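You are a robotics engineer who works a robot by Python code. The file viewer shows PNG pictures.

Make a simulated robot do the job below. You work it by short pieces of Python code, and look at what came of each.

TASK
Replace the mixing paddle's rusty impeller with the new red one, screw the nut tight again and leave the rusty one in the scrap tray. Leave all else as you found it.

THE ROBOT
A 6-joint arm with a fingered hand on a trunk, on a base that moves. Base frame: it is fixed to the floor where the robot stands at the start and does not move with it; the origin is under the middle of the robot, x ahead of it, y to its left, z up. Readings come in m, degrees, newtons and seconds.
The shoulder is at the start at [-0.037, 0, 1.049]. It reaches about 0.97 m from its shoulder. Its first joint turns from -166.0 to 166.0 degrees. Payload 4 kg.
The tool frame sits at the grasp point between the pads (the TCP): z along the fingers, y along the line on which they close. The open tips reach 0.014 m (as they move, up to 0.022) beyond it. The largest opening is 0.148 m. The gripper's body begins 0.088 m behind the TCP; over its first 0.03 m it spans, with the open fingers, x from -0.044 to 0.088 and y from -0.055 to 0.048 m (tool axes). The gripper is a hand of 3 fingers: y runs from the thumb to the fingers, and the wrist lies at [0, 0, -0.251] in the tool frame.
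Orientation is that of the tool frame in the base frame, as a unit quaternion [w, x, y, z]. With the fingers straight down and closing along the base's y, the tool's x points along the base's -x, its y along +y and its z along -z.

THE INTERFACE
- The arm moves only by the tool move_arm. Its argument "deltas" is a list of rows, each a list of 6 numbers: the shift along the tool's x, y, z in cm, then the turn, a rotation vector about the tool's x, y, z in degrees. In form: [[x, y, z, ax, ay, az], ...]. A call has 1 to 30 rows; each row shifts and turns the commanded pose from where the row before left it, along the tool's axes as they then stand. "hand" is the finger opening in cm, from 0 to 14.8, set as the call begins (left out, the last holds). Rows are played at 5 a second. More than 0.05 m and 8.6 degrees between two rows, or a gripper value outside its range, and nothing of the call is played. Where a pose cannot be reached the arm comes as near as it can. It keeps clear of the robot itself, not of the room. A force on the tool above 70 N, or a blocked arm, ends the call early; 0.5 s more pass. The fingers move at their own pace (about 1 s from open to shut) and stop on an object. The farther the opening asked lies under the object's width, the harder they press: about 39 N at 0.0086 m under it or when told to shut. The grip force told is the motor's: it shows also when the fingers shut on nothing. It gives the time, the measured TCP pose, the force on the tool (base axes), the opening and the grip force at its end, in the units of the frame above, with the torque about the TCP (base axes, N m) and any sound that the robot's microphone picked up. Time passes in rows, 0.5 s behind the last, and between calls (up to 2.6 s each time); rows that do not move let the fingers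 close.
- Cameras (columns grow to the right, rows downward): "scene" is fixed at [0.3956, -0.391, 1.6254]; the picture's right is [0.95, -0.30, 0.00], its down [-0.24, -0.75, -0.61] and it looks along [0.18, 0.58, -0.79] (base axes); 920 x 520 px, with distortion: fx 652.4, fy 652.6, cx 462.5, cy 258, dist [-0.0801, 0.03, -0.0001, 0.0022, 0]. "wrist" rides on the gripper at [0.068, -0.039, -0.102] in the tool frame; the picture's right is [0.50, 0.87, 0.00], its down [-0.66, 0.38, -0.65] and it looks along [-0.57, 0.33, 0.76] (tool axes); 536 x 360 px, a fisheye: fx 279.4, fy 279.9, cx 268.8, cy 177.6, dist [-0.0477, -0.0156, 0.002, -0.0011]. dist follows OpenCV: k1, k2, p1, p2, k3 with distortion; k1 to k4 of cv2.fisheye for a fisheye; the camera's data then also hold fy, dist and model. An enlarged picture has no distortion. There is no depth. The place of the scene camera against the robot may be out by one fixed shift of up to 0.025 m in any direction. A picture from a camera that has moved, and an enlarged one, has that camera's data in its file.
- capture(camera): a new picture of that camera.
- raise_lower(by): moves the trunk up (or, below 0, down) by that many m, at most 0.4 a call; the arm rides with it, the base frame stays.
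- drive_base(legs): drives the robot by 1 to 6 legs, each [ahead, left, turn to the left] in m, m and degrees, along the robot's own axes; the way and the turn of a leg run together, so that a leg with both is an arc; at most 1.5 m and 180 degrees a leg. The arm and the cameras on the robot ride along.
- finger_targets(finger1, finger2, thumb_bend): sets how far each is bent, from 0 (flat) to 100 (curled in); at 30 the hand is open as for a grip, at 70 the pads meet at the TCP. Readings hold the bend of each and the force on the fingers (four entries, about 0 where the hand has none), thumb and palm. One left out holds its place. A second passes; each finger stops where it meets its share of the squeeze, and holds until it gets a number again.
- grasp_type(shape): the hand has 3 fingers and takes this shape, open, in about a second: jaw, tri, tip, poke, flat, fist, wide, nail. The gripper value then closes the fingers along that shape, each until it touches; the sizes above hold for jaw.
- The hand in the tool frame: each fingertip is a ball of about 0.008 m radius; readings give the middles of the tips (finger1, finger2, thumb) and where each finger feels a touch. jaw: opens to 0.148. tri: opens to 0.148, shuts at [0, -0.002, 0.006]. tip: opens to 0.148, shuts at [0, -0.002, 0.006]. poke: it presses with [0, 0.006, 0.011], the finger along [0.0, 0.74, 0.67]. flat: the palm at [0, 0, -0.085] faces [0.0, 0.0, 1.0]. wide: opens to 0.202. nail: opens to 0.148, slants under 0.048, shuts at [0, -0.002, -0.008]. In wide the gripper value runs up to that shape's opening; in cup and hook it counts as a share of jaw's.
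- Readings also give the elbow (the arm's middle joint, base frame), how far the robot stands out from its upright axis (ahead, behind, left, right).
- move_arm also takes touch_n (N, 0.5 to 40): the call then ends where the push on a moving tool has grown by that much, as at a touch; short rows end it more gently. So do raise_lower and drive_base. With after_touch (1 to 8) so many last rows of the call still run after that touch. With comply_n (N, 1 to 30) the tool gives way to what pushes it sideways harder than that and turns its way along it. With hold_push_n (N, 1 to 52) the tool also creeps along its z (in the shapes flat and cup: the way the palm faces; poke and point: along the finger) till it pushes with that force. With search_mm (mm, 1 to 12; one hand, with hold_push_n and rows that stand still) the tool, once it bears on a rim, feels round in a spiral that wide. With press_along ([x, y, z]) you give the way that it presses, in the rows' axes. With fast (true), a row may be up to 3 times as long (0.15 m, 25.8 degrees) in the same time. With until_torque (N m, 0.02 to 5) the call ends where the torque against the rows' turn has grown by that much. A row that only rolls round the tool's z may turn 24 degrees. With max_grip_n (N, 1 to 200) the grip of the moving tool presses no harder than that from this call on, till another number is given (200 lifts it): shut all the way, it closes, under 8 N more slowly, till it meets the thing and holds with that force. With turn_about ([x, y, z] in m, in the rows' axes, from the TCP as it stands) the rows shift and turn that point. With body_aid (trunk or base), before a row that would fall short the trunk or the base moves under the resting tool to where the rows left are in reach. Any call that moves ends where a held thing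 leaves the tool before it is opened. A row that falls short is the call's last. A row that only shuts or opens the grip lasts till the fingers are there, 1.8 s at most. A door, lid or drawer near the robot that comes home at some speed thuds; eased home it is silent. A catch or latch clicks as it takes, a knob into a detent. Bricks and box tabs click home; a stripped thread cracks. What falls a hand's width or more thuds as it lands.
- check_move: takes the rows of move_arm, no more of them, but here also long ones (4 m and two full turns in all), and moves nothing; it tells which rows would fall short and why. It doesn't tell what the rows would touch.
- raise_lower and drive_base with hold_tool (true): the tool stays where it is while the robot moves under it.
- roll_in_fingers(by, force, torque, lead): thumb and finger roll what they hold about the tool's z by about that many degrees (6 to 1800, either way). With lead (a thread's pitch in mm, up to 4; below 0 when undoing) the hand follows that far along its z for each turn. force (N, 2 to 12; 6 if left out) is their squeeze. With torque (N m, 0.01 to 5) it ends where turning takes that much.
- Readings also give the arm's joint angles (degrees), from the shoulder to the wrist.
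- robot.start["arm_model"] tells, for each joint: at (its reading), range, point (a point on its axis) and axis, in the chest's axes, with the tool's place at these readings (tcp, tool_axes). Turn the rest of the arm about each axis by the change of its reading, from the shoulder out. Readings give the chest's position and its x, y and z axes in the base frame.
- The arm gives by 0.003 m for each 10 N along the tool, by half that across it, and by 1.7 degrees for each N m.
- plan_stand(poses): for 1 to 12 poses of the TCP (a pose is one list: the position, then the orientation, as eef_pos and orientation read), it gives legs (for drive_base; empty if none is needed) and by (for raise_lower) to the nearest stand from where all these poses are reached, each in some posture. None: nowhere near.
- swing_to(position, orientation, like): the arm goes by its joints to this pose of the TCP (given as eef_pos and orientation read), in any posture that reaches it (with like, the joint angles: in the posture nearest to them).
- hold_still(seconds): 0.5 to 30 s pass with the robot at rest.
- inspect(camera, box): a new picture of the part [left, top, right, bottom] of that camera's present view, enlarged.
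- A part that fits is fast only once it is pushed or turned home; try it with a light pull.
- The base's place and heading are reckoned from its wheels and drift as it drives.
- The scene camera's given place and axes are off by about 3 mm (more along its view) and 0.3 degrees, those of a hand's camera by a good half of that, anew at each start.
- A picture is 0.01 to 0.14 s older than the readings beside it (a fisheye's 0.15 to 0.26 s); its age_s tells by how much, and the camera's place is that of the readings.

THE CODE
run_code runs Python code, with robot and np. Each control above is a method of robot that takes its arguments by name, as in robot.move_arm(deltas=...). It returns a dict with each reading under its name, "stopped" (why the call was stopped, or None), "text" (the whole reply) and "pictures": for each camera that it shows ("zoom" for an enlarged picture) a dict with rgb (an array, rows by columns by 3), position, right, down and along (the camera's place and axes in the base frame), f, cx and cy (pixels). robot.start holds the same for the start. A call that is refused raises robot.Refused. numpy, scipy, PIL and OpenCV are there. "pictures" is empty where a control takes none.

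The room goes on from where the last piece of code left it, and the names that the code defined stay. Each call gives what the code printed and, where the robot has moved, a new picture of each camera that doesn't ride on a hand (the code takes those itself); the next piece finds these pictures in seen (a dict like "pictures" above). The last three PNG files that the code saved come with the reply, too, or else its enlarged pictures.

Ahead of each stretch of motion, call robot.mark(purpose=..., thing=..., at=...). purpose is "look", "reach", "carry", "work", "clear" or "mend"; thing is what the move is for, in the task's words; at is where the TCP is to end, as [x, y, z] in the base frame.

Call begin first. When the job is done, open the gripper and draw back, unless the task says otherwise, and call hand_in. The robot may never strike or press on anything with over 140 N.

Request:
begin()

```text
The code runs in /workdir/runs/start0.
time_s: 0.0
eef_pos: [0.2799, 0.2029, 1.1625]
orientation: [0.0, 0.0, 1.0, 0.0]
ft_force: [-0.5, 0.5, -0.8]
moment: [-0.02, -0.01, 0.03]
width: 0.1478
grasp_force: 0.1
shape: jaw
bend: [30.0, 30.0, 30.0]
finger forces: [0.0, 0.0, 0.0, 0.1, 0.1, 0.0]
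fingertips: [[0.0722, 0.0417, 0.0056], [-0.0712, 0.0409, 0.0056], [0.0001, -0.0822, 0.0059]]
joint angles: [-39.4, -9.8, 0.0, 99.4, -6.6, 82.4, -50.1]
elbow: [0.0094, -0.0162, 1.4209]
trunk travel left (down, up): [-0.2, 0.117]
robot x, y, heading: [0.0012, -0.0019, -0.0]
stands out: [0.363, 0.309, 0.359, 0.26]
chest position: [-0.0662, -0.0012, 1.0543]
chest axes: [[0.9839, 0.0, -0.1789], [0.0, 1.0, 0.0], [0.1789, 0.0, 0.9839]]
at 0 s; pictures: scene
```

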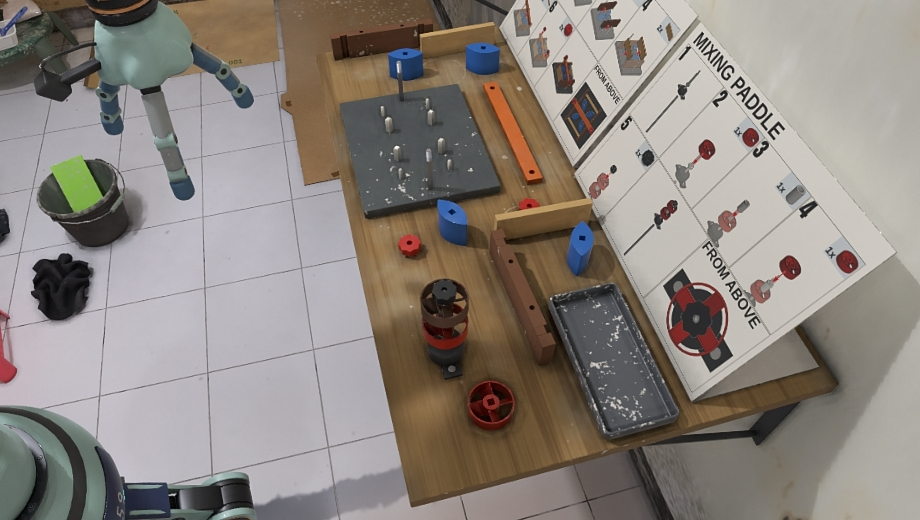

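```python
print(robot.start.keys())
print(robot.start['arm_model'])
from PIL import Image
def save(p,name):
    Image.fromarray(p['rgb']).save(name)
r=robot.inspect(camera='scene',box=[385,255,545,445]); 
print(r['text']); 
z=r['pictures']['zoom']; print({k:v for k,v in z.items() if k!='rgb'}, z['rgb'].shape); save(z,'a.png')
r=robot.inspect(camera='scene',box=[570,20,900,400]); save(r['pictures']['zoom'],'b.png')
r=robot.capture(camera='wrist'); print(r['text']); save(r['pictures']['wrist'],'c.png')
```

```text
dict_keys(['stopped', 'text', 'time_s', 'eef_pos', 'orientation', 'ft_force', 'moment', 'width', 'grasp_force', 'shape', 'bend', 'finger forces', 'fingertips', 'joint angles', 'elbow', 'trunk travel left (down, up)', 'robot x, y, heading', 'stands out', 'chest position', 'chest axes', 'pictures', 'arm_model'])
{'at': [-39.43, -9.77, 0.0, 99.36, -6.59, 82.45, -50.15], 'range': [[-164.0, 164.0], [-84.0, 118.0], [0.0, 0.0], [2.0, 147.0], [-164.0, 164.0], [-115.0, 115.0], [-172.0, 172.0]], 'point': [[0.03, 0.0, -0.1675], [0.03, 0.0, 0.0], [0.0153, -0.0121, 0.1107], [0.0099, -0.0166, 0.3754], [0.0951, 0.0535, 0.4142], [0.2766, 0.2028, 0.4159], [0.2891, 0.2028, 0.347]], 'axis': [[0.0, 0.0, -1.0], [-0.6352, 0.7724, 0.0], [0.0, 0.0, 0.0], [-0.6352, 0.7724, 0.0], [0.7723, 0.6352, 0.0071], [-0.6304, 0.7678, -0.1147], [0.1792, 0.0001, -0.9838]], 'slides': [False, False, False, False, False, False, False], 'tcp': [0.3215, 0.2028, 0.1693], 'tool_axes': [[-0.9838, 0.0002, -0.1792], [0.0002, 1.0, 0.0001], [0.1792, 0.0001, -0.9838]]}
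2.70 times; it has an f, cx and cy of its own
{'position': array([ 0.3956, -0.391 ,  1.6254]), 'right': array([ 0.9545, -0.2982,  0.    ]), 'down': array([-0.2358, -0.7549, -0.612 ]), 'along': array([ 0.1825,  0.5842, -0.7908]), 'f': 1763.3, 'cx': 453.7, 'cy': 8.0, 'age_s': 0.042} (518, 920, 3)
taken
at 0 s; pictures: a.png, b.png, c.png
```

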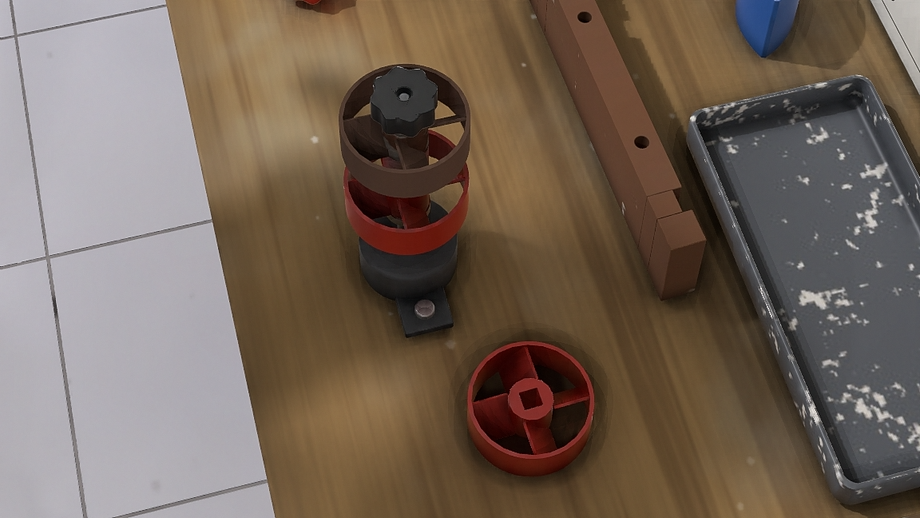

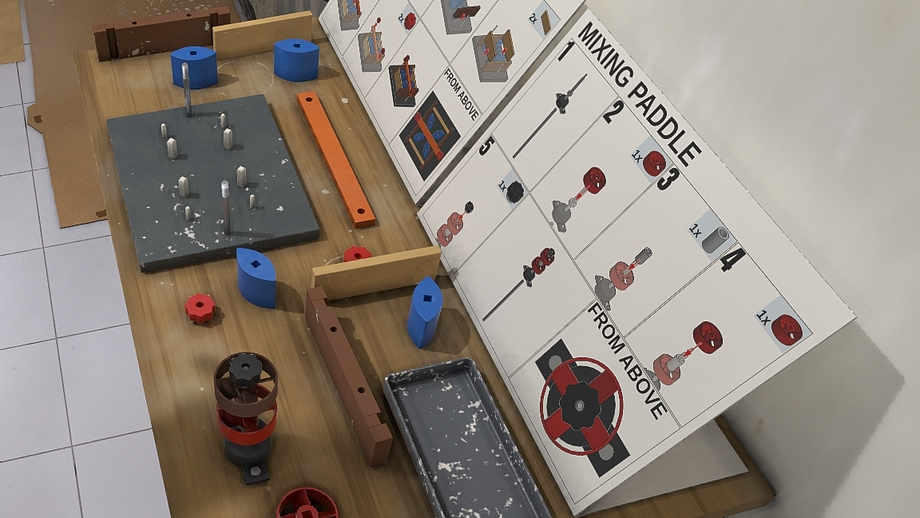

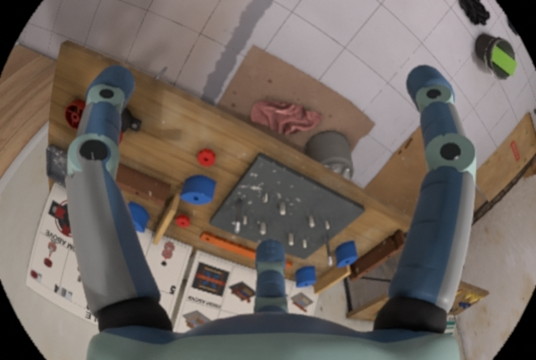

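```python
Z={}
def zoom(cam,box,name):
    r=robot.inspect(camera=cam,box=box); z=r['pictures']['zoom']; save(z,name); Z[name]=z
    print(name,r['text'],{k:v for k,v in z.items() if k!='rgb'})
    return z
zoom('scene',[400,270,490,385],'a.png')
zoom('scene',[440,372,540,432],'b.png')
zoom('scene',[660,230,800,390],'c.png')
```

```text
a.png 4.48 times; it has an f, cx and cy of its own {'position': array([ 0.3956, -0.391 ,  1.6254]), 'right': array([ 0.9545, -0.2982,  0.    ]), 'down': array([-0.2358, -0.7549, -0.612 ]), 'along': array([ 0.1825,  0.5842, -0.7908]), 'f': 2923.1, 'cx': 539.0, 'cy': -53.8, 'age_s': 0.042}
b.png 8.51 times; it has an f, cx and cy of its own {'position': array([ 0.3956, -0.391 ,  1.6254]), 'right': array([ 0.9545, -0.2982,  0.    ]), 'down': array([-0.2358, -0.7549, -0.612 ]), 'along': array([ 0.1825,  0.5842, -0.7908]), 'f': 5553.4, 'cx': 225.3, 'cy': -972.3, 'age_s': 0.042}
c.png 3.17 times; it has an f, cx and cy of its own {'position': array([ 0.3956, -0.391 ,  1.6254]), 'right': array([ 0.9545, -0.2982,  0.    ]), 'down': array([-0.2358, -0.7549, -0.612 ]), 'along': array([ 0.1825,  0.5842, -0.7908]), 'f': 2069.0, 'cx': -400.4, 'cy': 90.2, 'age_s': 0.042}
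at 0 s; pictures: a.png, b.png, c.png
```

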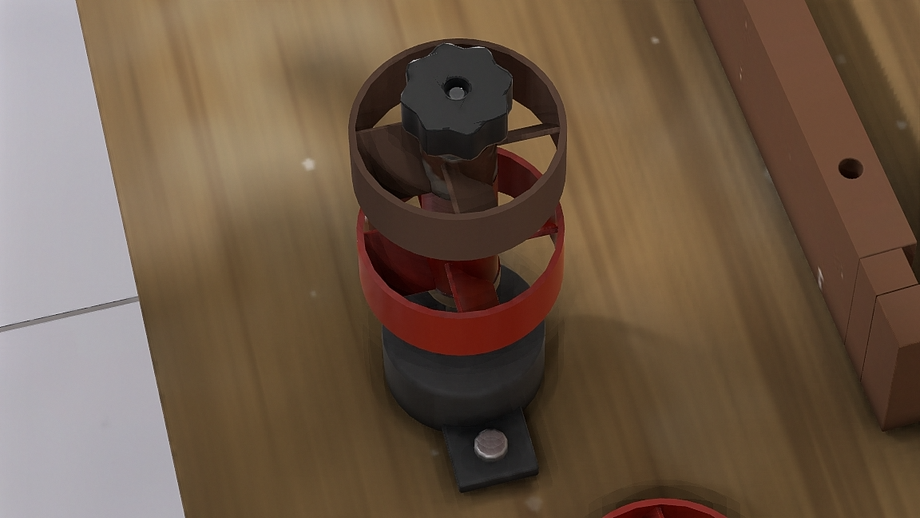

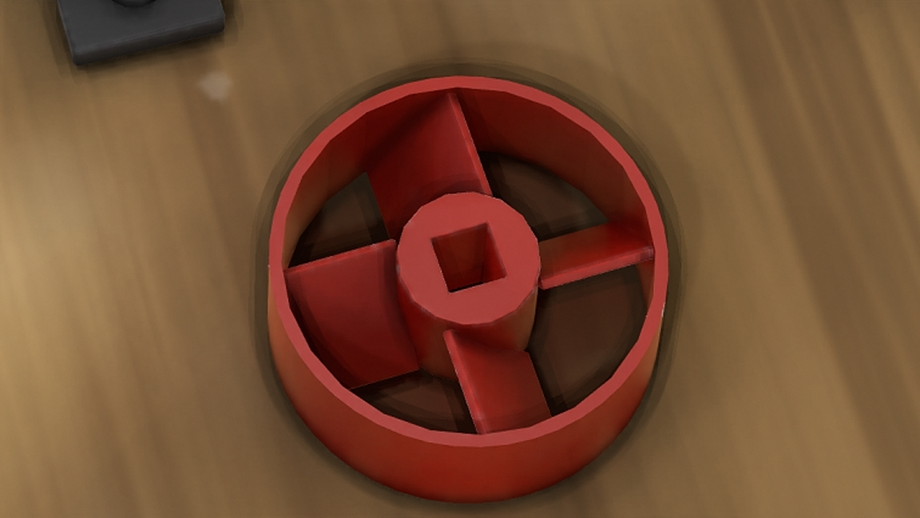

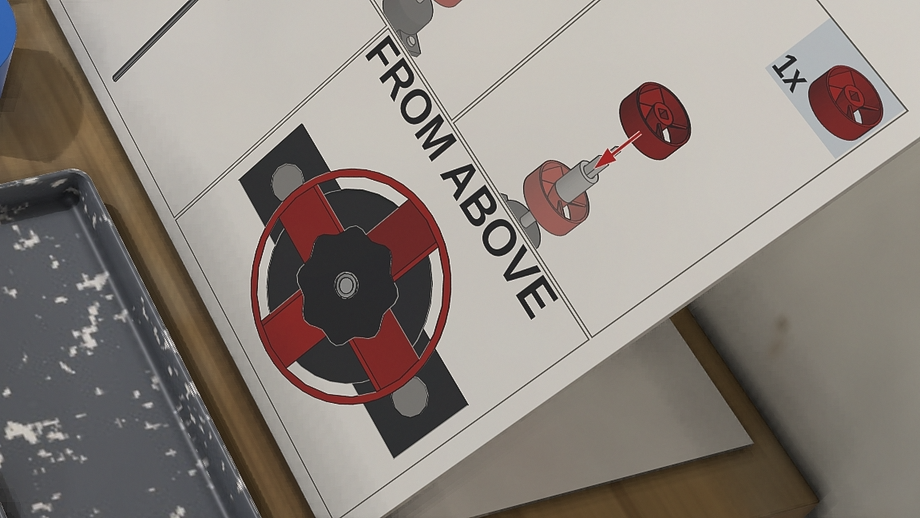

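```python
zoom('scene',[635,60,775,200],'a.png')
zoom('scene',[575,130,690,260],'b.png')
zoom('scene',[695,170,815,310],'c.png')
```

```text
a.png 3.59 times; it has an f, cx and cy of its own {'position': array([ 0.3956, -0.391 ,  1.6254]), 'right': array([ 0.9545, -0.2982,  0.    ]), 'down': array([-0.2358, -0.7549, -0.612 ]), 'along': array([ 0.1825,  0.5842, -0.7908]), 'f': 2345.0, 'cx': -424.4, 'cy': 726.7, 'age_s': 0.042}
b.png 3.94 times; it has an f, cx and cy of its own {'position': array([ 0.3956, -0.391 ,  1.6254]), 'right': array([ 0.9545, -0.2982,  0.    ]), 'down': array([-0.2358, -0.7549, -0.612 ]), 'along': array([ 0.1825,  0.5842, -0.7908]), 'f': 2570.1, 'cx': -214.5, 'cy': 509.3, 'age_s': 0.042}
c.png 3.62 times; it has an f, cx and cy of its own {'position': array([ 0.3956, -0.391 ,  1.6254]), 'right': array([ 0.9545, -0.2982,  0.    ]), 'down': array([-0.2358, -0.7549, -0.612 ]), 'along': array([ 0.1825,  0.5842, -0.7908]), 'f': 2363.3, 'cx': -615.2, 'cy': 325.1, 'age_s': 0.042}
at 0 s; pictures: a.png, b.png, c.png
```

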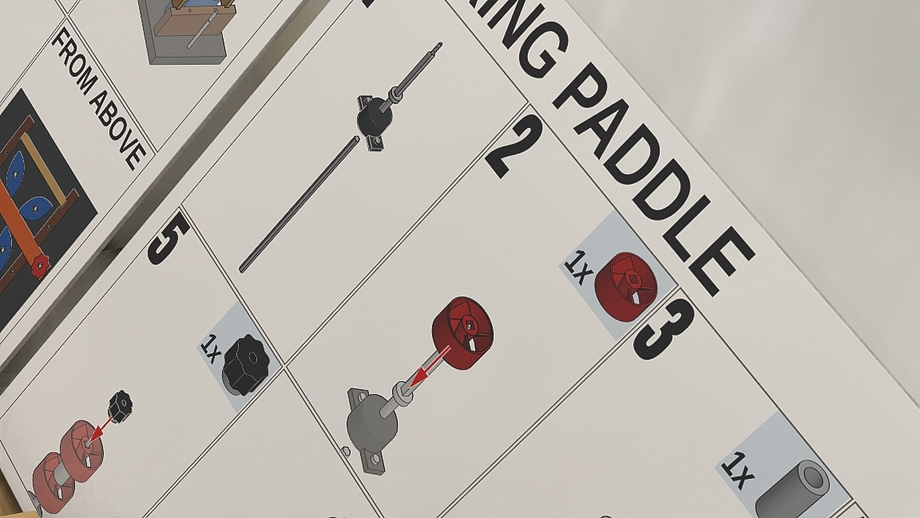

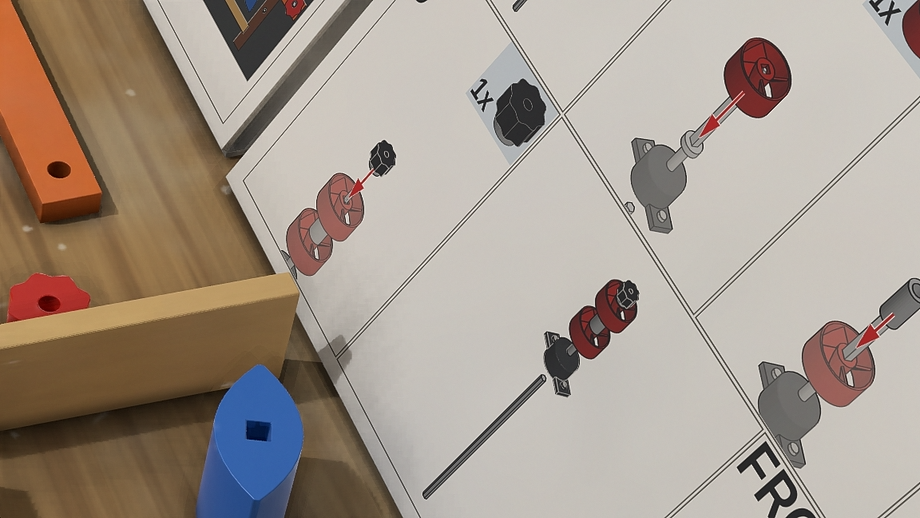

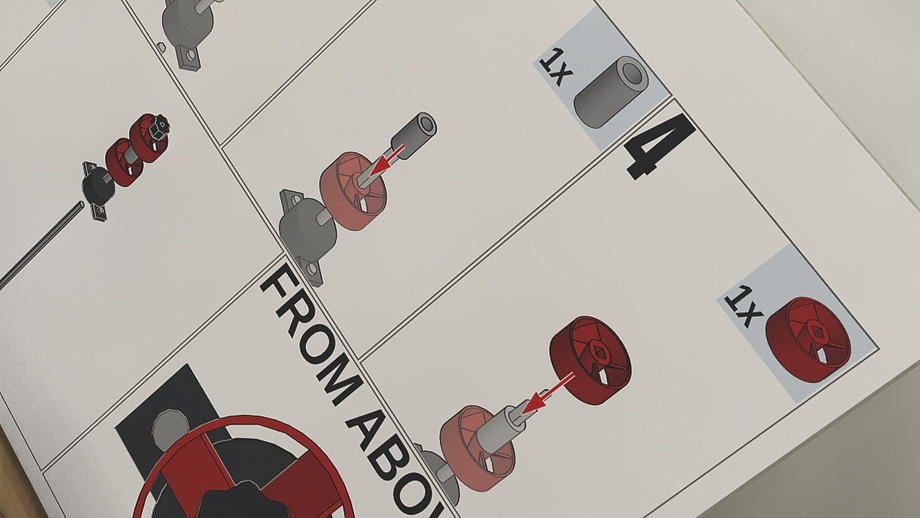

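```python
zoom('wrist',[40,60,180,200],'a.png')
zoom('wrist',[160,120,380,300],'b.png')
zoom('scene',[20,0,280,215],'c.png')
r=robot.capture(camera='wrist'); W0=r['pictures']['wrist']; print({k:v for k,v in W0.items() if k!='rgb'})
r=robot.capture(camera='scene'); S0=r['pictures']['scene']; print({k:v for k,v in S0.items() if k!='rgb'})
```

```text
a.png 1.94 times; it has an f, cx and cy of its own {'position': array([0.213 , 0.1635, 1.2649]), 'right': array([-4.999e-01,  8.661e-01,  7.000e-04]), 'down': array([0.6554, 0.3778, 0.654 ]), 'along': array([ 0.5661,  0.3273, -0.7565]), 'f': 541.8, 'cx': 715.5, 'cy': 420.7, 'age_s': 0.193}
b.png 2.10 times; it has an f, cx and cy of its own {'position': array([0.213 , 0.1635, 1.2649]), 'right': array([-4.999e-01,  8.661e-01,  7.000e-04]), 'down': array([0.6554, 0.3778, 0.654 ]), 'along': array([ 0.5661,  0.3273, -0.7565]), 'f': 585.9, 'cx': 264.5, 'cy': 184.2, 'age_s': 0.193}
c.png 2.29 times; it has an f, cx and cy of its own {'position': array([ 0.3956, -0.391 ,  1.6254]), 'right': array([ 0.9545, -0.2982,  0.    ]), 'down': array([-0.2358, -0.7549, -0.612 ]), 'along': array([ 0.1825,  0.5842, -0.7908]), 'f': 1492.0, 'cx': 1129.5, 'cy': 616.4, 'age_s': 0.042}
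{'position': array([0.213 , 0.1635, 1.2649]), 'right': array([-4.999e-01,  8.661e-01,  7.000e-04]), 'down': array([0.6554, 0.3778, 0.654 ]), 'along': array([ 0.5661,  0.3273, -0.7565]), 'f': 279.4, 'cx': 268.8, 'cy': 177.6, 'fy': 279.9, 'dist': array([-0.0477, -0.0156,  0.002 , -0.0011]), 'model': 'fisheye', 'age_s': 0.193}
{'position': array([ 0.3956, -0.391 ,  1.6254]), 'right': array([ 0.9545, -0.2982,  0.    ]), 'down': array([-0.2358, -0.7549, -0.612 ]), 'along': array([ 0.1825,  0.5842, -0.7908]), 'f': 652.4, 'cx': 462.5, 'cy': 258.0, 'fy': 652.6, 'dist': array([-0.0801,  0.03  , -0.0001,  0.0022,  0.    ]), 'model': 'radial', 'age_s': 0.042}
at 0 s; pictures: a.png, b.png, c.png
```

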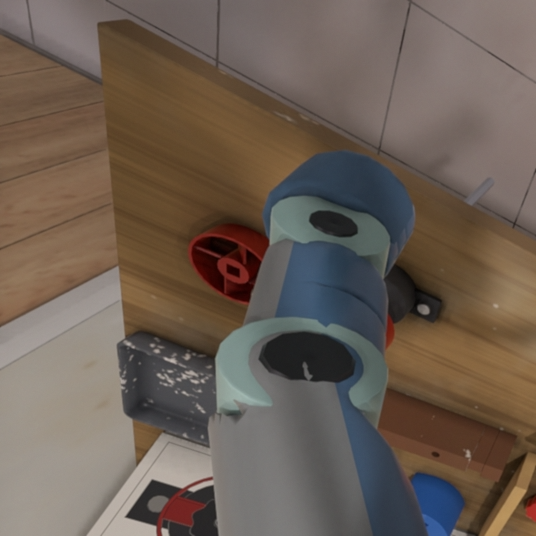

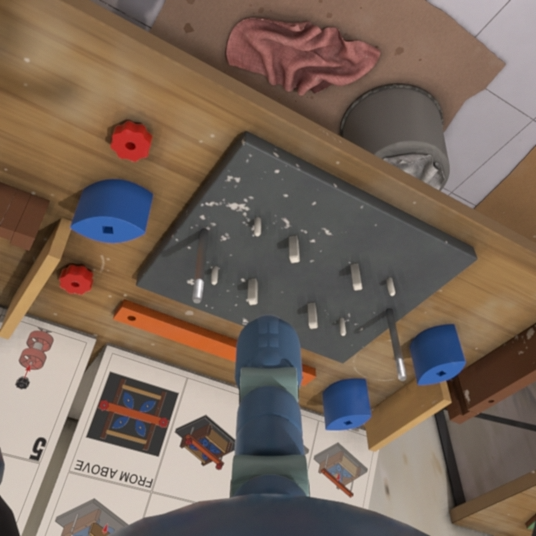

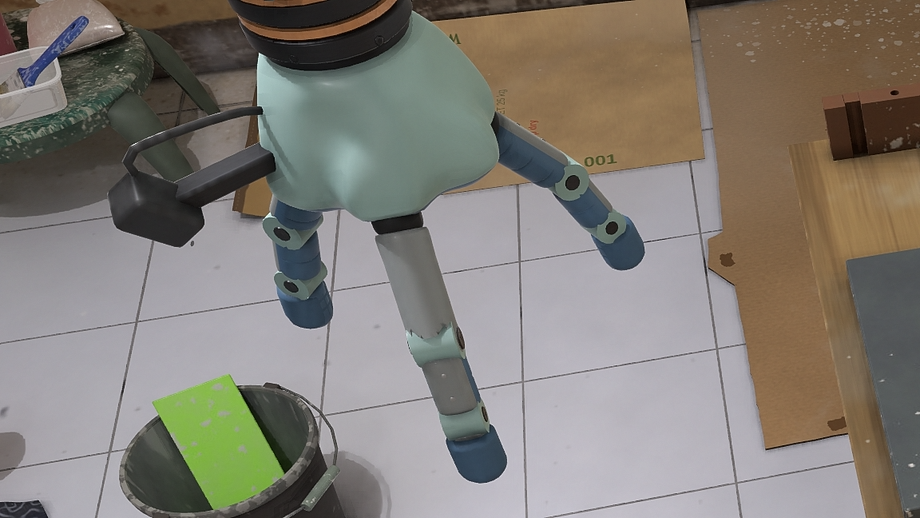

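```python
import cv2
from scipy.spatial.transform import Rotation as Rot
from scipy.optimize import least_squares
np.set_printoptions(precision=4,suppress=True)
def ray(p,u,v):
    if 'dist' in p:
        K=np.array([[p['f'],0,p['cx']],[0,p['fy'],p['cy']],[0,0,1]])
        pt=np.array([[[u,v]]],float)
        if p['model']=='fisheye': x,y=cv2.fisheye.undistortPoints(pt,K,np.array(p['dist']))[0,0]
        else: x,y=cv2.undistortPoints(pt,K,np.array(p['dist']))[0,0]
    else: x=(u-p['cx'])/p['f']; y=(v-p['cy'])/p['f']
    d=x*p['right']+y*p['down']+p['along']
    return np.array(p['position']),d/np.linalg.norm(d)
def proj(p,X):
    X=np.atleast_2d(np.array(X,float))-p['position']
    c=np.stack([X@p['right'],X@p['down'],X@p['along']],1)
    if 'dist' in p:
        K=np.array([[p['f'],0,p['cx']],[0,p['fy'],p['cy']],[0,0,1]])
        if p['model']=='fisheye': o=cv2.fisheye.projectPoints(c[:,None,:],np.zeros(3),np.zeros(3),K,np.array(p['dist']))[0][:,0]
        else: o=cv2.projectPoints(c,np.zeros(3),np.zeros(3),K,np.array(p['dist']))[0][:,0]
        return o
    return np.stack([p['cx']+p['f']*c[:,0]/c[:,2],p['cy']+p['f']*c[:,1]/c[:,2]],1)
def tri(*rays):
    A=np.zeros((3,3));b=np.zeros(3)
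    for o,d in rays:
        M=np.eye(3)-np.outer(d,d);A+=M;b+=M@o
    X=np.linalg.solve(A,b)
    return X,[float(np.linalg.norm(np.cross(X-o,d))) for o,d in rays]
def onz(r,z):
    o,d=r; return o+d*(z-o[2])/d[2]
def Rq(q): return Rot.from_quat([q[1],q[2],q[3],q[0]])
st=robot.start
R0=Rq(st['orientation']); P0=np.array(st['eef_pos'])
tips=P0+R0.apply(np.array(st['fingertips'])); print(tips)
print(proj(Z['c.png'],tips))
wa=Z['a.png']; wb=Z['b.png']
# red nut top, blue pier holes, orange bar hole, plate corners
for name,(pw,uw),us in [('rednut',(wb,(130,146)),(409,243.5)),('blue',(wb,(108,230)),(453,210.5)),('orange',(wb,(132,319)),(533,175)),('platecorner',(wb,(245,133)),(364,212)),('tablecorner',(wa,(98,24)),(411,506)),('imp',(wa,(233,271)),(491,401.5))]:
    print(name,tri(ray(pw,*uw),ray(S0,*us)))
```

```text
[[0.2077 0.2446 1.1569]
 [0.3511 0.2438 1.1569]
 [0.2798 0.1207 1.1566]]
[[351.5968 302.6427]
 [657.8744 246.0642]
 [524.1681 450.5938]]
rednut (array([0.5038, 0.2073, 0.8912]), [0.007248972109098364, 0.007248972109098402])
blue (array([0.5739, 0.2216, 0.9209]), [0.004431137616269273, 0.004431137616269373])
orange (array([0.7308, 0.2961, 0.8797]), [0.007209800924429216, 0.007209800924429412])
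platecorner (array([0.4512, 0.283 , 0.8913]), [0.0031959059760569416, 0.003195905976057106])
tablecorner (array([ 0.4173, -0.148 ,  0.8586]), [0.011643600811607584, 0.011643600811607518])
imp (array([ 0.5405, -0.0615,  0.8845]), [0.008456266202254597, 0.00845626620225467])
at 0 s; pictures: none, as the robot has not moved
```

```python
Zc=Z['c.png']; Wa0=Z['a.png']; Wb0=Z['b.png']
def adj(p,dp,dr=np.zeros(3)):
    q=dict(p); R=Rot.from_rotvec(dr)
    q['position']=p['position']+dp
    for k in('right','down','along'): q[k]=R.apply(p[k])
    return q
sA=zoom('scene',[380,185,560,275],'a.png')
sB=zoom('scene',[330,20,560,150],'b.png')
sC=zoom('scene',[395,355,695,520],'c.png')
```

```text
a.png 5.10 times; it has an f, cx and cy of its own {'position': array([ 0.3956, -0.391 ,  1.6254]), 'right': array([ 0.9545, -0.2982,  0.    ]), 'down': array([-0.2358, -0.7549, -0.612 ]), 'along': array([ 0.1825,  0.5842, -0.7908]), 'f': 3326.9, 'cx': 421.9, 'cy': 401.6, 'age_s': 0.042}
b.png 3.89 times; it has an f, cx and cy of its own {'position': array([ 0.3956, -0.391 ,  1.6254]), 'right': array([ 0.9545, -0.2982,  0.    ]), 'down': array([-0.2358, -0.7549, -0.612 ]), 'along': array([ 0.1825,  0.5842, -0.7908]), 'f': 2535.4, 'cx': 530.6, 'cy': 937.9, 'age_s': 0.042}
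c.png 3.01 times; it has an f, cx and cy of its own {'position': array([ 0.3956, -0.391 ,  1.6254]), 'right': array([ 0.9545, -0.2982,  0.    ]), 'down': array([-0.2358, -0.7549, -0.612 ]), 'along': array([ 0.1825,  0.5842, -0.7908]), 'f': 1965.1, 'cx': 206.8, 'cy': -290.2, 'age_s': 0.042}
at 0 s; pictures: a.png, b.png, c.png
```

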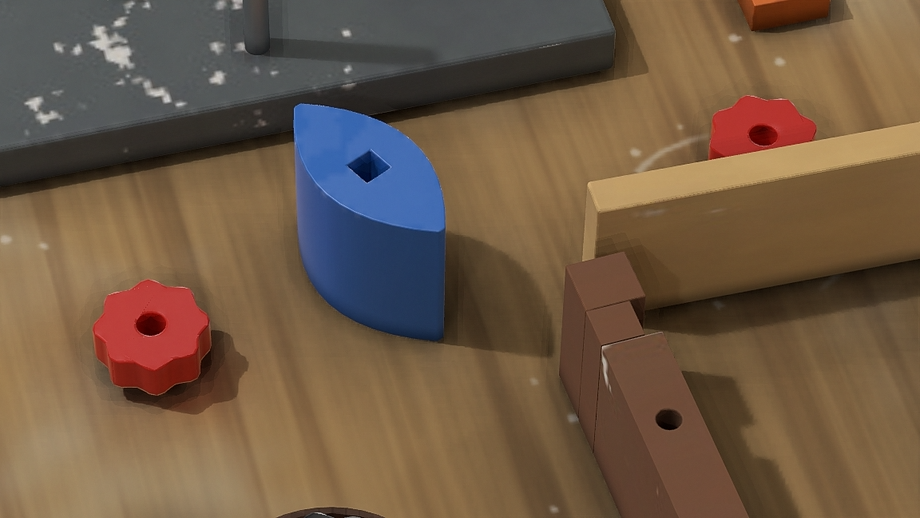

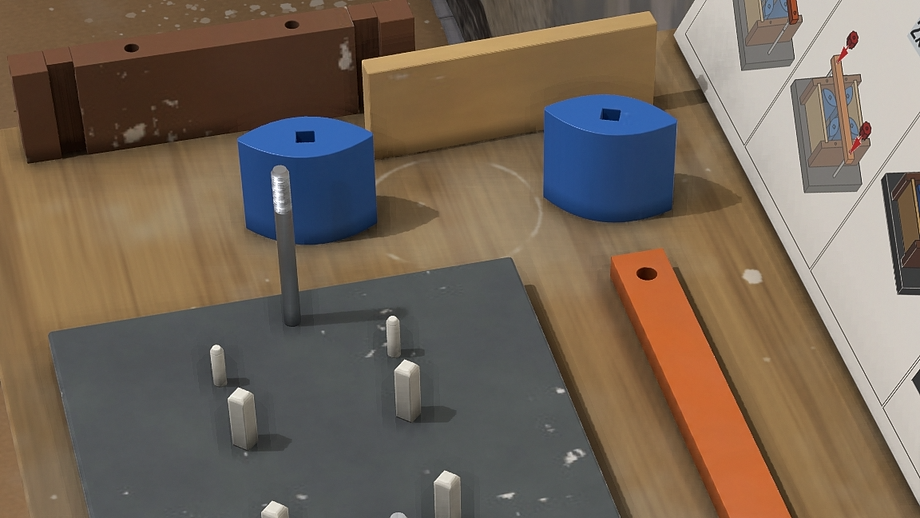

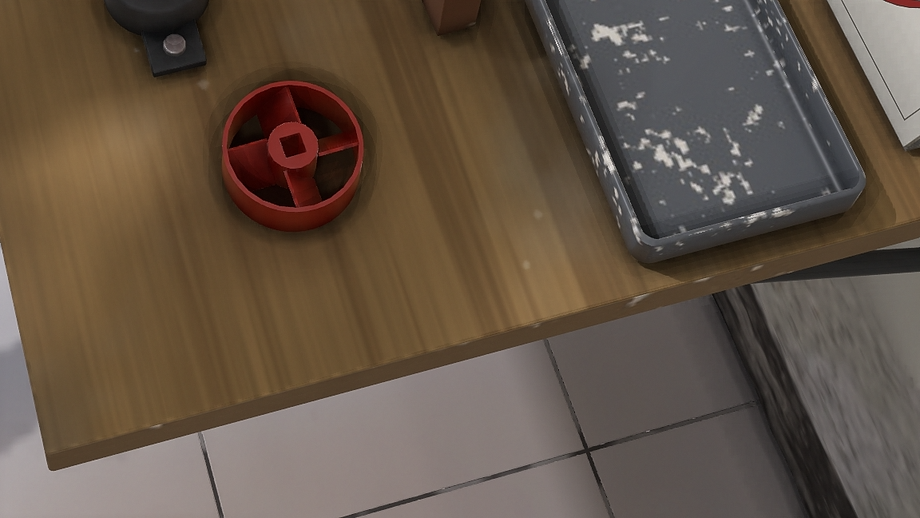

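```python
pairs={'rednut':((Wb0,130.5,146),(sA,150.5,323)),'blue':((Wb0,108,230),(sA,369,165.5)),'rednut2':((Wb0,75.5,283.5),(sA,763,134)),
'blue2':((Wb0,441,373.5),(sB,305,136.5)),'blue3':((Wb0,348,421.5),(sB,610,114.5)),'imp':((Wa0,233,271),(sC,293.5,145.5)),'tc':((Wa0,99,24),(sC,48,455)),
'stud':((Wb0,402.5,378),(sB,280,169)),'pc':((Wb0,476,256),(sB,49,334)),'bh':((Wa0,436,454),(sA,669,419))}
tipobs=np.array([[307,305],[621,246],[478,456]])
def res(x):
    dp=x[:3];dr=x[3:6];out=[]
    for k,(a,b) in pairs.items():
        ra=ray(*a); rb=ray(adj(b[0],dp,dr),b[1],b[2]); n=np.cross(ra[1],rb[1]); n/=np.linalg.norm(n)
        out.append((ra[0]-rb[0])@n/0.0015)
    out+=list(((proj(adj(Zc,dp,dr),tips)-tipobs)/4).ravel())
    out+=list(dp/0.015)+list(dr/np.radians(0.3))
    return np.array(out)
f=least_squares(res,np.zeros(6)); print(f.x,f.fun); print(np.sqrt(np.diag(np.linalg.inv(f.jac.T@f.jac))))
dp,dr=f.x[:3],f.x[3:]
for k,(a,b) in pairs.items(): print(k,tri(ray(*a),ray(adj(b[0],dp,dr),b[1],b[2]))[0])
```

```text
[ 0.0165  0.0086 -0.0074 -0.0007 -0.0063  0.0042] [ 0.7102  0.5534 -0.2586  0.5238 -0.4528  0.1265  0.3756 -0.0102 -0.6949
  0.2679 -0.3845 -0.1254 -0.1857  0.7435 -0.2663  0.4239  1.0994  0.5764
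 -0.4955 -0.143  -1.2007  0.7999]
[0.0039 0.0058 0.0061 0.0029 0.0035 0.0035]
rednut [0.5194 0.2135 0.8802]
blue [0.5883 0.226  0.9117]
rednut2 [0.7123 0.2303 0.8805]
blue2 [0.6151 0.6186 0.9152]
blue3 [0.7567 0.5954 0.9137]
imp [ 0.5526 -0.0609  0.8811]
tc [ 0.428  -0.1437  0.8587]
stud [0.5854 0.5309 0.9626]
pc [0.4782 0.5541 0.8807]
bh [0.6394 0.1159 0.9111]
at 0 s; pictures: none, as the robot has not moved
```

```python
sP=zoom('scene',[400,270,490,385],'a.png'); sI=zoom('scene',[440,372,540,432],'b.png')
P_=adj(sP,dp,dr); I_=adj(sI,dp,dr)
print('bolt near',onz(ray(P_,490,443),0.87), 'bolt far',onz(ray(Wa0,423,309),0.87))
print('plate corners',onz(ray(P_,461,488),0.865),onz(ray(P_,538,471),0.865))
print('base circle',[onz(ray(P_,*u),0.86) for u in[(384,372),(545,365),(440,427)]])
for z in(0.97,0.98,0.99,1.0,1.01): print(z,onz(ray(P_,457,87),z), np.linalg.norm(onz(ray(P_,402,95),z)-onz(ray(P_,513,80),z)),np.linalg.norm(onz(ray(P_,349,130),z-.018)-onz(ray(P_,567,130),z-.018)))
print(np.linalg.norm(onz(ray(I_,269,262),.882)-onz(ray(I_,668,262),.882)))
for u in[(550,297),(613,283),(679,412),(606,437)]: print(onz(ray(adj(S0,dp,dr),*u),0.88))
```

```text
a.png 4.48 times; it has an f, cx and cy of its own {'position': array([ 0.3956, -0.391 ,  1.6254]), 'right': array([ 0.9545, -0.2982,  0.    ]), 'down': array([-0.2358, -0.7549, -0.612 ]), 'along': array([ 0.1825,  0.5842, -0.7908]), 'f': 2923.1, 'cx': 539.0, 'cy': -53.8, 'age_s': 0.042}
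b.png 8.51 times; it has an f, cx and cy of its own {'position': array([ 0.3956, -0.391 ,  1.6254]), 'right': array([ 0.9545, -0.2982,  0.    ]), 'down': array([-0.2358, -0.7549, -0.612 ]), 'along': array([ 0.1825,  0.5842, -0.7908]), 'f': 5553.4, 'cx': 225.3, 'cy': -972.3, 'age_s': 0.042}
bolt near [0.5209 0.003  0.87  ] bolt far [0.5234 0.0669 0.87  ]
plate corners [ 0.5097 -0.0058  0.865 ] [ 0.5322 -0.007   0.865 ]
base circle [array([0.4991, 0.0397, 0.86  ]), array([0.5452, 0.0281, 0.86  ]), array([0.5099, 0.0174, 0.86  ])]
0.97 [0.5284 0.0573 0.97  ] 0.030348404431060755 0.05991565174232496
0.98 [0.5266 0.0505 0.98  ] 0.02988004117954305 0.05901597307993257
0.99 [0.5248 0.0437 0.99  ] 0.02941167792802557 0.058116294417540224
1.0 [0.523  0.0369 1.    ] 0.028943314676507993 0.05721661575514786
1.01 [0.5213 0.0301 1.01  ] 0.0284749514249904 0.05631693709275548
0.057119362596543745
[0.6798 0.0641 0.88  ]
[0.7731 0.0604 0.88  ]
[ 0.7682 -0.1413  0.88  ]
[ 0.6689 -0.1437  0.88  ]
at 0 s; pictures: a.png, b.png
```

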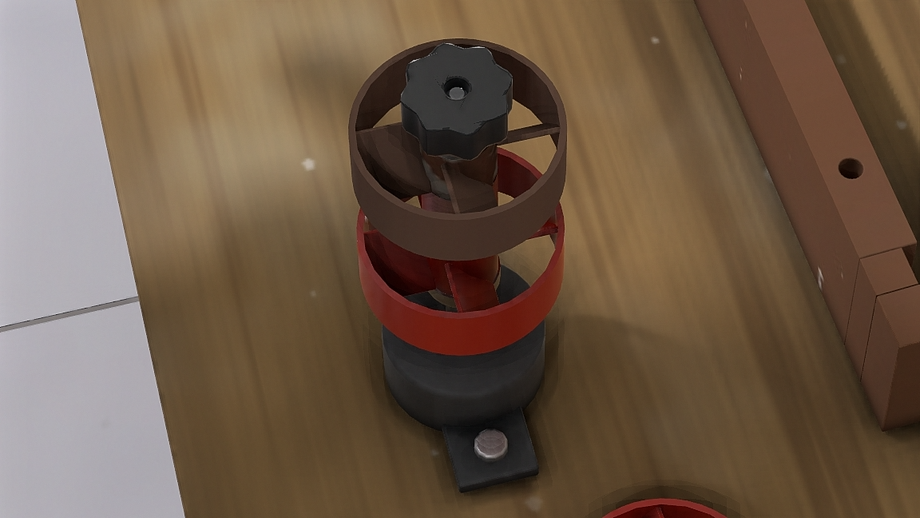

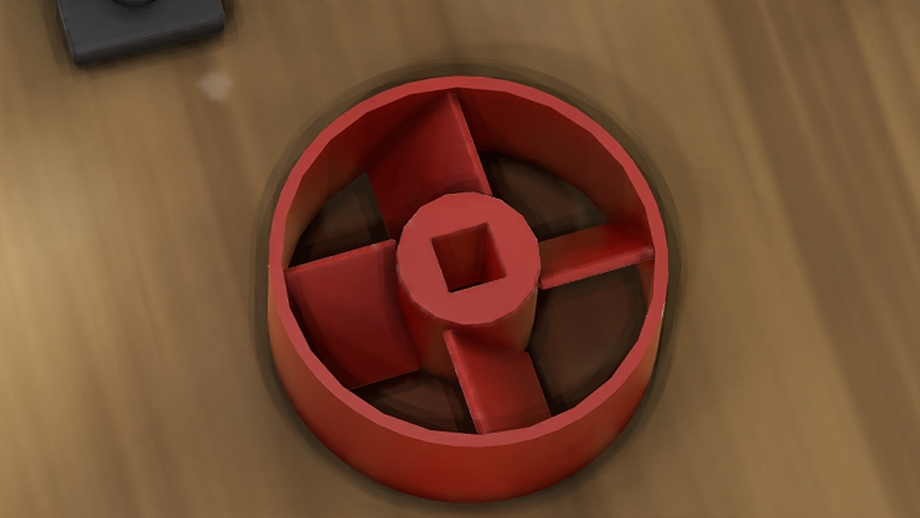

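```python
RD=Rq([0,0,1,0])
def RY(yaw): return Rot.from_euler('z',yaw,degrees=True)*RD
last=robot.start
def pose(r=None):
    r=r or last; return np.array(r['eef_pos']),Rq(r['orientation'])
def yawof(R):
    return (R*RD.inv()).as_euler('zyx',degrees=True)
def show(r):
    global last
    last=r
    P,R=pose(r)
    print('t',r['time_s'],'stop',r['stopped'],'P',P,'ypr',yawof(R).round(2),'F',r['ft_force'],'M',r['moment'],'w',r['width'],'gf',r['grasp_force'],'ff',r['finger forces'],'j',r['joint angles'])
    return r
def torows(P,R,poses):
    rows=[]
    for P2,R2 in poses:
        rows.append(list(R.inv().apply(P2-P)*100)+list((R.inv()*R2).as_rotvec(degrees=True))); P,R=P2,R2
    return [[float(round(v,4)) for v in r] for r in rows]
def bez(pts,t):
    pts=[np.array(p,float) for p in pts]
    while len(pts)>1: pts=[(1-t)*a+t*b for a,b in zip(pts,pts[1:])]
    return pts[0]
def path(pts,R2,n,start=None,ease=True,rspan=(0,1)):
    P,R=start or pose()
    rv=(R.inv()*R2).as_rotvec(); out=[]
    for i in range(1,n+1):
        t=i/n
        if ease: t=0.35*t+0.65*(3*t*t-2*t**3)
        s=np.clip((t-rspan[0])/(rspan[1]-rspan[0]),0,1)
        out.append((bez([P]+list(pts),t),R*Rot.from_rotvec(rv*s)))
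    return torows(P,R,out)
rows=path([[0.50,0.05,1.15],[0.522,0.035,1.05]],RY(-75),14)
print(np.abs(np.array(rows)).max(0)); print(robot.check_move(deltas=rows)['text'])
robot.mark(purpose='reach',thing='nut',at=[0.522,0.035,1.05])
r=show(robot.grasp_type(shape='tip'))
rows=path([[0.50,0.05,1.15],[0.522,0.035,1.05]],RY(-75),14)
r=show(robot.move_arm(deltas=rows,hand=6.0)); print(r['text'])
W1=robot.capture(camera='wrist')['pictures']['wrist']; save(W1,'c.png')
```

```text
[3.3047 1.4932 1.3056 0.     0.     7.0627]
every row is in reach
fingertips at the last pose, as now bent (base frame): [[0.543, 0.114, 1.044], [0.58, -0.023, 1.044], [0.443, 0.014, 1.044]]
t 0.9 stop None P [0.28   0.2029 1.1625] ypr [ 0.  0. -0.] F [0.3, -0.3, -0.9] M [0.05, 0.02, 0.02] w 0.1478 gf 0.1 ff [0.0, 0.0, 0.0, 0.0, 0.0, 0.0] j [-39.4, -9.8, 0.0, 99.4, -6.6, 82.4, -50.1]
t 4.2 stop None P [0.5226 0.0347 1.0496] ypr [-74.89   0.    -0.  ] F [0.8, 0.1, 0.8] M [-0.02, 0.01, -0.01] w 0.0586 gf 0.0 ff [0.1, 0.1, 0.0, 0.0, 0.1, 0.1] j [-4.0, 19.3, 0.0, 75.7, -0.7, 74.7, -11.1]
time_s: 4.2
eef_pos: [0.5226, 0.0347, 1.0496]
orientation: [0.0, 0.608, 0.794, 0.0]
ft_force: [0.8, 0.1, 0.8]
moment: [-0.02, 0.01, -0.01]
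width: 0.0586
grasp_force: 0.0
shape: tip
bend: [54.0, 54.0, 54.0]
finger forces: [0.1, 0.1, 0.0, 0.0, 0.1, 0.1]
fingertips: [[0.0333, 0.0193, 0.0057], [-0.0331, 0.0192, 0.0053], [-0.0004, -0.0375, 0.0063]]
joint angles: [-4.0, 19.3, 0.0, 75.7, -0.7, 74.7, -11.1]
elbow: [0.181, 0.0127, 1.3545]
joints allow a turn about the tool's z of: [180.0, -160.0]
trunk travel left (down, up): [-0.2, 0.117]
robot x, y, heading: [0.0012, -0.0019, -0.0]
stands out: [0.582, 0.309, 0.359, 0.26]
chest position: [-0.066, -0.0013, 1.0543]
chest axes: [[0.9838, 0.0, -0.179], [0.0, 1.0, 0.0001], [0.179, -0.0001, 0.9838]]
at 4 s; pictures: scene, c.png
```

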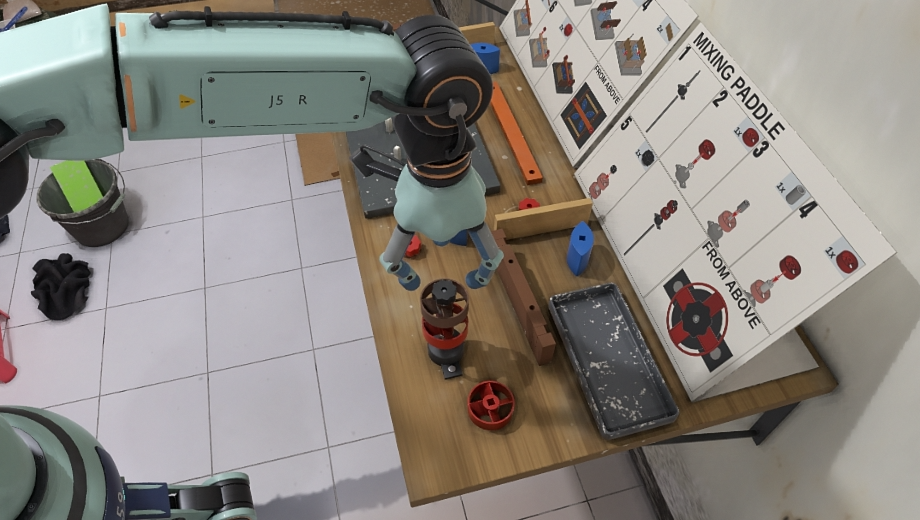

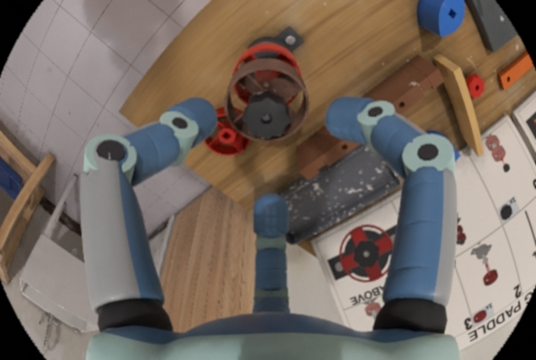

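```python
w1a=zoom('wrist',[200,20,330,165],'a.png')
s1a=zoom('scene',[375,235,515,345],'b.png')
w1b=zoom('wrist',[360,0,536,120],'c.png')
P1,R1=pose(); tips1=P1+R1.apply(np.array(last['fingertips'])); print(tips1,proj(adj(s1a,dp,dr),tips1))
```

```text
a.png 3.10 times; it has an f, cx and cy of its own {'position': array([0.468 , 0.0898, 1.152 ]), 'right': array([ 0.7052,  0.709 , -0.0021]), 'down': array([ 0.5379, -0.533 ,  0.6532]), 'along': array([ 0.462 , -0.4618, -0.7572]), 'f': 865.2, 'cx': 282.4, 'cy': 574.9, 'age_s': 0.204}
b.png 4.69 times; it has an f, cx and cy of its own {'position': array([ 0.3956, -0.391 ,  1.6254]), 'right': array([ 0.9545, -0.2982,  0.    ]), 'down': array([-0.2358, -0.7549, -0.612 ]), 'along': array([ 0.1825,  0.5842, -0.7908]), 'f': 3059.3, 'cx': 542.7, 'cy': 108.0, 'age_s': 0.019}
c.png 1.00 times; it has an f, cx and cy of its own {'position': array([0.468 , 0.0898, 1.152 ]), 'right': array([ 0.7052,  0.709 , -0.0021]), 'down': array([ 0.5379, -0.533 ,  0.6532]), 'along': array([ 0.462 , -0.4618, -0.7572]), 'f': 278.3, 'cx': -61.0, 'cy': 596.6, 'age_s': 0.204}
[[0.5325 0.0719 1.0439]
 [0.5498 0.0078 1.0443]
 [0.4865 0.0245 1.0433]] [[451.5585  28.4785]
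 [600.0146 216.4435]
 [316.5046 226.9863]]
at 4 s; pictures: a.png, b.png, c.png
```

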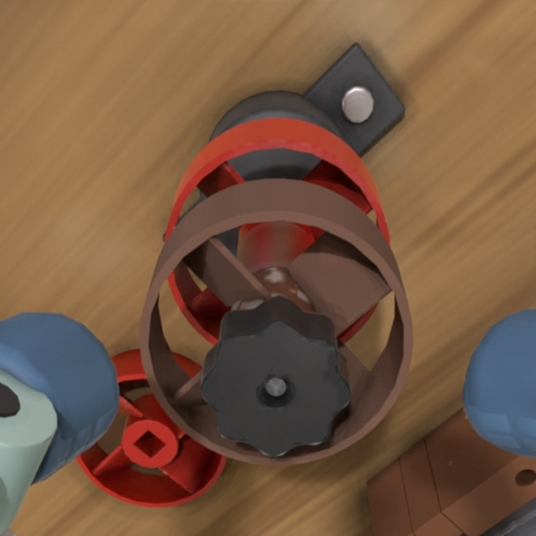

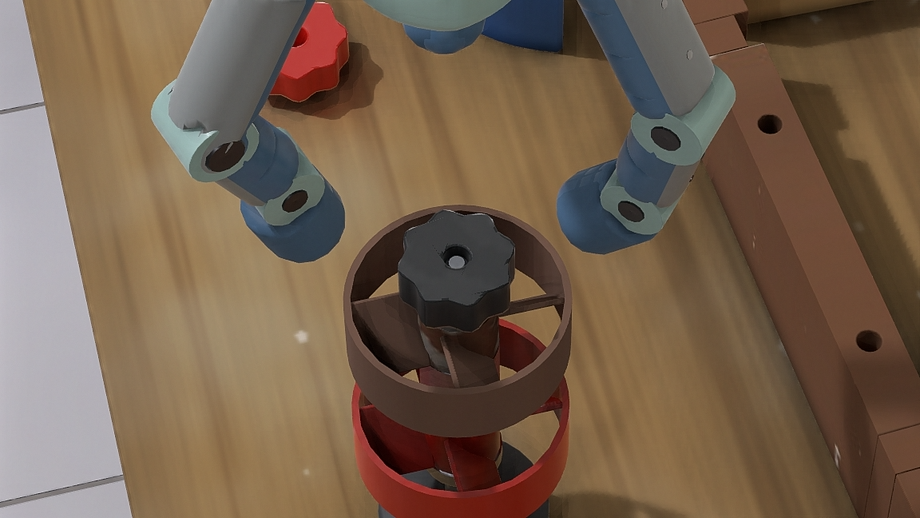

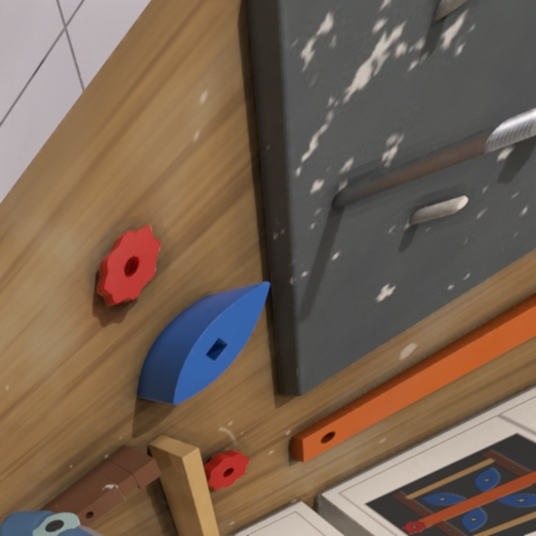

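```python
Rt0=Rq(robot.start['orientation'])
for p in(Wa0,Wb0,W0): p['Rt']=Rt0
for p in(w1a,w1b,W1): p['Rt']=R1
obs=[]
for k,(a,b) in pairs.items(): obs+=[(k,*a,1.2),(k,*b,1.5)]
obs+=[('rednut',w1b,131,266,1.2),('blue',w1b,216.5,349,1.2),('rednut2',w1b,229.5,471,1.2),('bh',w1b,89.5,517,1.2),('bh',s1a,770,124,1.5),
('bh2',s1a,869,341,1.5),('bh2',w1a,526,477.5,1.5),('imp',w1a,149.5,443.5,1.2),('bolt',w1a,357.5,105,1.5),('bolt',Wa0,423,309,1.5),
('studtop',w1a,275.5,386.5,1),('studtop',s1a,456.5,262,1),('nuttop',w1a,275.5,391,1.5),('nuttop',s1a,456.5,257,1.5),
('pc2',w1b,299,394,1.5),('pc2',sA,616,33,2.5),('pc2',Wb0,136,287,1.5),('orange',w1b,328,437,1.2),('orange',Wb0,132,319,1.2)]
known=[(tips[i],Zc,*tipobs[i],5) for i in range(3)]+[(tips1[1],s1a,603,214,7),(tips1[2],s1a,299,224,7)]
def cal(p,x=None):
    x=CX if x is None else x
    if 'Rt' in p: return adj(p,p['Rt'].apply(x[6:9]),p['Rt'].apply(x[9:12]))
    return adj(p,x[:3],x[3:6])
def BA(verbose=True):
    global CX,PT
    names=sorted(set(o[0] for o in obs))
    x0=np.r_[dp,dr,np.zeros(6)]
    X0=[tri(*[ray(cal(o[1],x0),o[2],o[3]) for o in obs if o[0]==n])[0] for n in names]
    def rs(x):
        X=dict(zip(names,x[12:].reshape(-1,3))); out=[]
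        for n,p,u,v,s in obs: out+=list((proj(cal(p,x),X[n])[0]-[u,v])/s)
        for Xk,p,u,v,s in known: out+=list((proj(cal(p,x),Xk)[0]-[u,v])/s)
        out+=list(x[:3]/0.015)+list(x[3:6]/np.radians(.3))+list(x[6:9]/0.0015)+list(x[9:12]/np.radians(.17))
        return np.array(out)
    f=least_squares(rs,np.r_[x0,np.ravel(X0)],x_scale=0.001)
    sd=np.sqrt(np.diag(np.linalg.inv(f.jac.T@f.jac)))
    CX=f.x[:12]; PT=dict(zip(names,f.x[12:].reshape(-1,3)))
    print('cal',CX,'\nsd',sd[:12],'rms',np.sqrt(np.mean(f.fun**2)))
    if verbose:
        for n,s in zip(names,sd[12:].reshape(-1,3)): print(n,PT[n],s)
        print(f.fun.round(1))
BA()
```

```text
cal [ 0.0158  0.0043 -0.0014 -0.0042 -0.0039 -0.001   0.0025 -0.0019 -0.0013
  0.0014  0.0031 -0.0008] 
sd [0.0023 0.0023 0.0027 0.0027 0.0026 0.0028 0.0009 0.0009 0.0012 0.0019
 0.0015 0.0024] rms 0.5649764047311057
bh [0.6418 0.1127 0.9077] [0.0016 0.0012 0.002 ]
bh2 [0.6421 0.0329 0.9076] [0.0015 0.001  0.0019]
blue [0.5909 0.2249 0.9068] [0.0015 0.0016 0.0022]
blue2 [0.6214 0.6278 0.9051] [0.0026 0.0047 0.0036]
blue3 [0.765  0.6029 0.9043] [0.0032 0.0044 0.0034]
bolt [0.5249 0.0636 0.8642] [0.0013 0.0009 0.0036]
imp [ 0.5528 -0.0652  0.8775] [0.0012 0.0008 0.002 ]
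nuttop [0.5234 0.0319 1.0007] [0.001  0.0008 0.0015]
orange [0.7542 0.3046 0.8654] [0.0042 0.0029 0.0037]
pc [0.4817 0.563  0.8707] [0.002  0.0044 0.0038]
pc2 [0.689  0.2844 0.8728] [0.0022 0.0023 0.0028]
rednut [0.5209 0.2123 0.8752] [0.0012 0.0015 0.0023]
rednut2 [0.7169 0.2296 0.8744] [0.0021 0.0019 0.0025]
stud [0.5906 0.5376 0.9548] [0.0022 0.0037 0.0029]
studtop [0.5234 0.0318 0.9987] [0.0009 0.0007 0.0015]
tc [ 0.4266 -0.1485  0.8564] [0.0009 0.0009 0.0024]
[-0.2  0.2  0.1  0.2 -0.4  0.1  0.2  0.2  0.1  0.6  0.   0.1 -0.4 -0.8
 -0.  -0.5 -0.1 -0.1 -0.  -0.1  0.5 -0.  -0.7  0.4  0.  -0.1  0.  -0.
 -0.1 -0.1 -0.  -0.1  0.4  1.  -0.   0.6 -1.1  0.5  0.2  0.   0.1 -0.3
  0.1 -0.5 -0.3 -0.2 -0.  -1.9  0.1  0.  -0.1  0.1  0.2  0.1  0.3  0.6
 -0.2  0.1  0.4  0.3 -0.1 -0.1  0.2 -0.1  0.   0.  -0.   0.   0.4  0.6
 -0.1 -0.3 -0.1 -1.3  0.3  0.3 -0.1 -0.6 -0.1  0.2 -0.5  0.6  0.   0.2
 -1.8 -1.4  1.6 -1.2  1.1  0.3 -0.1 -0.8 -0.7 -0.2  1.6 -1.3 -0.9  0.5
  1.  -0.3]
at 4 s; pictures: none, as the robot has not moved
```

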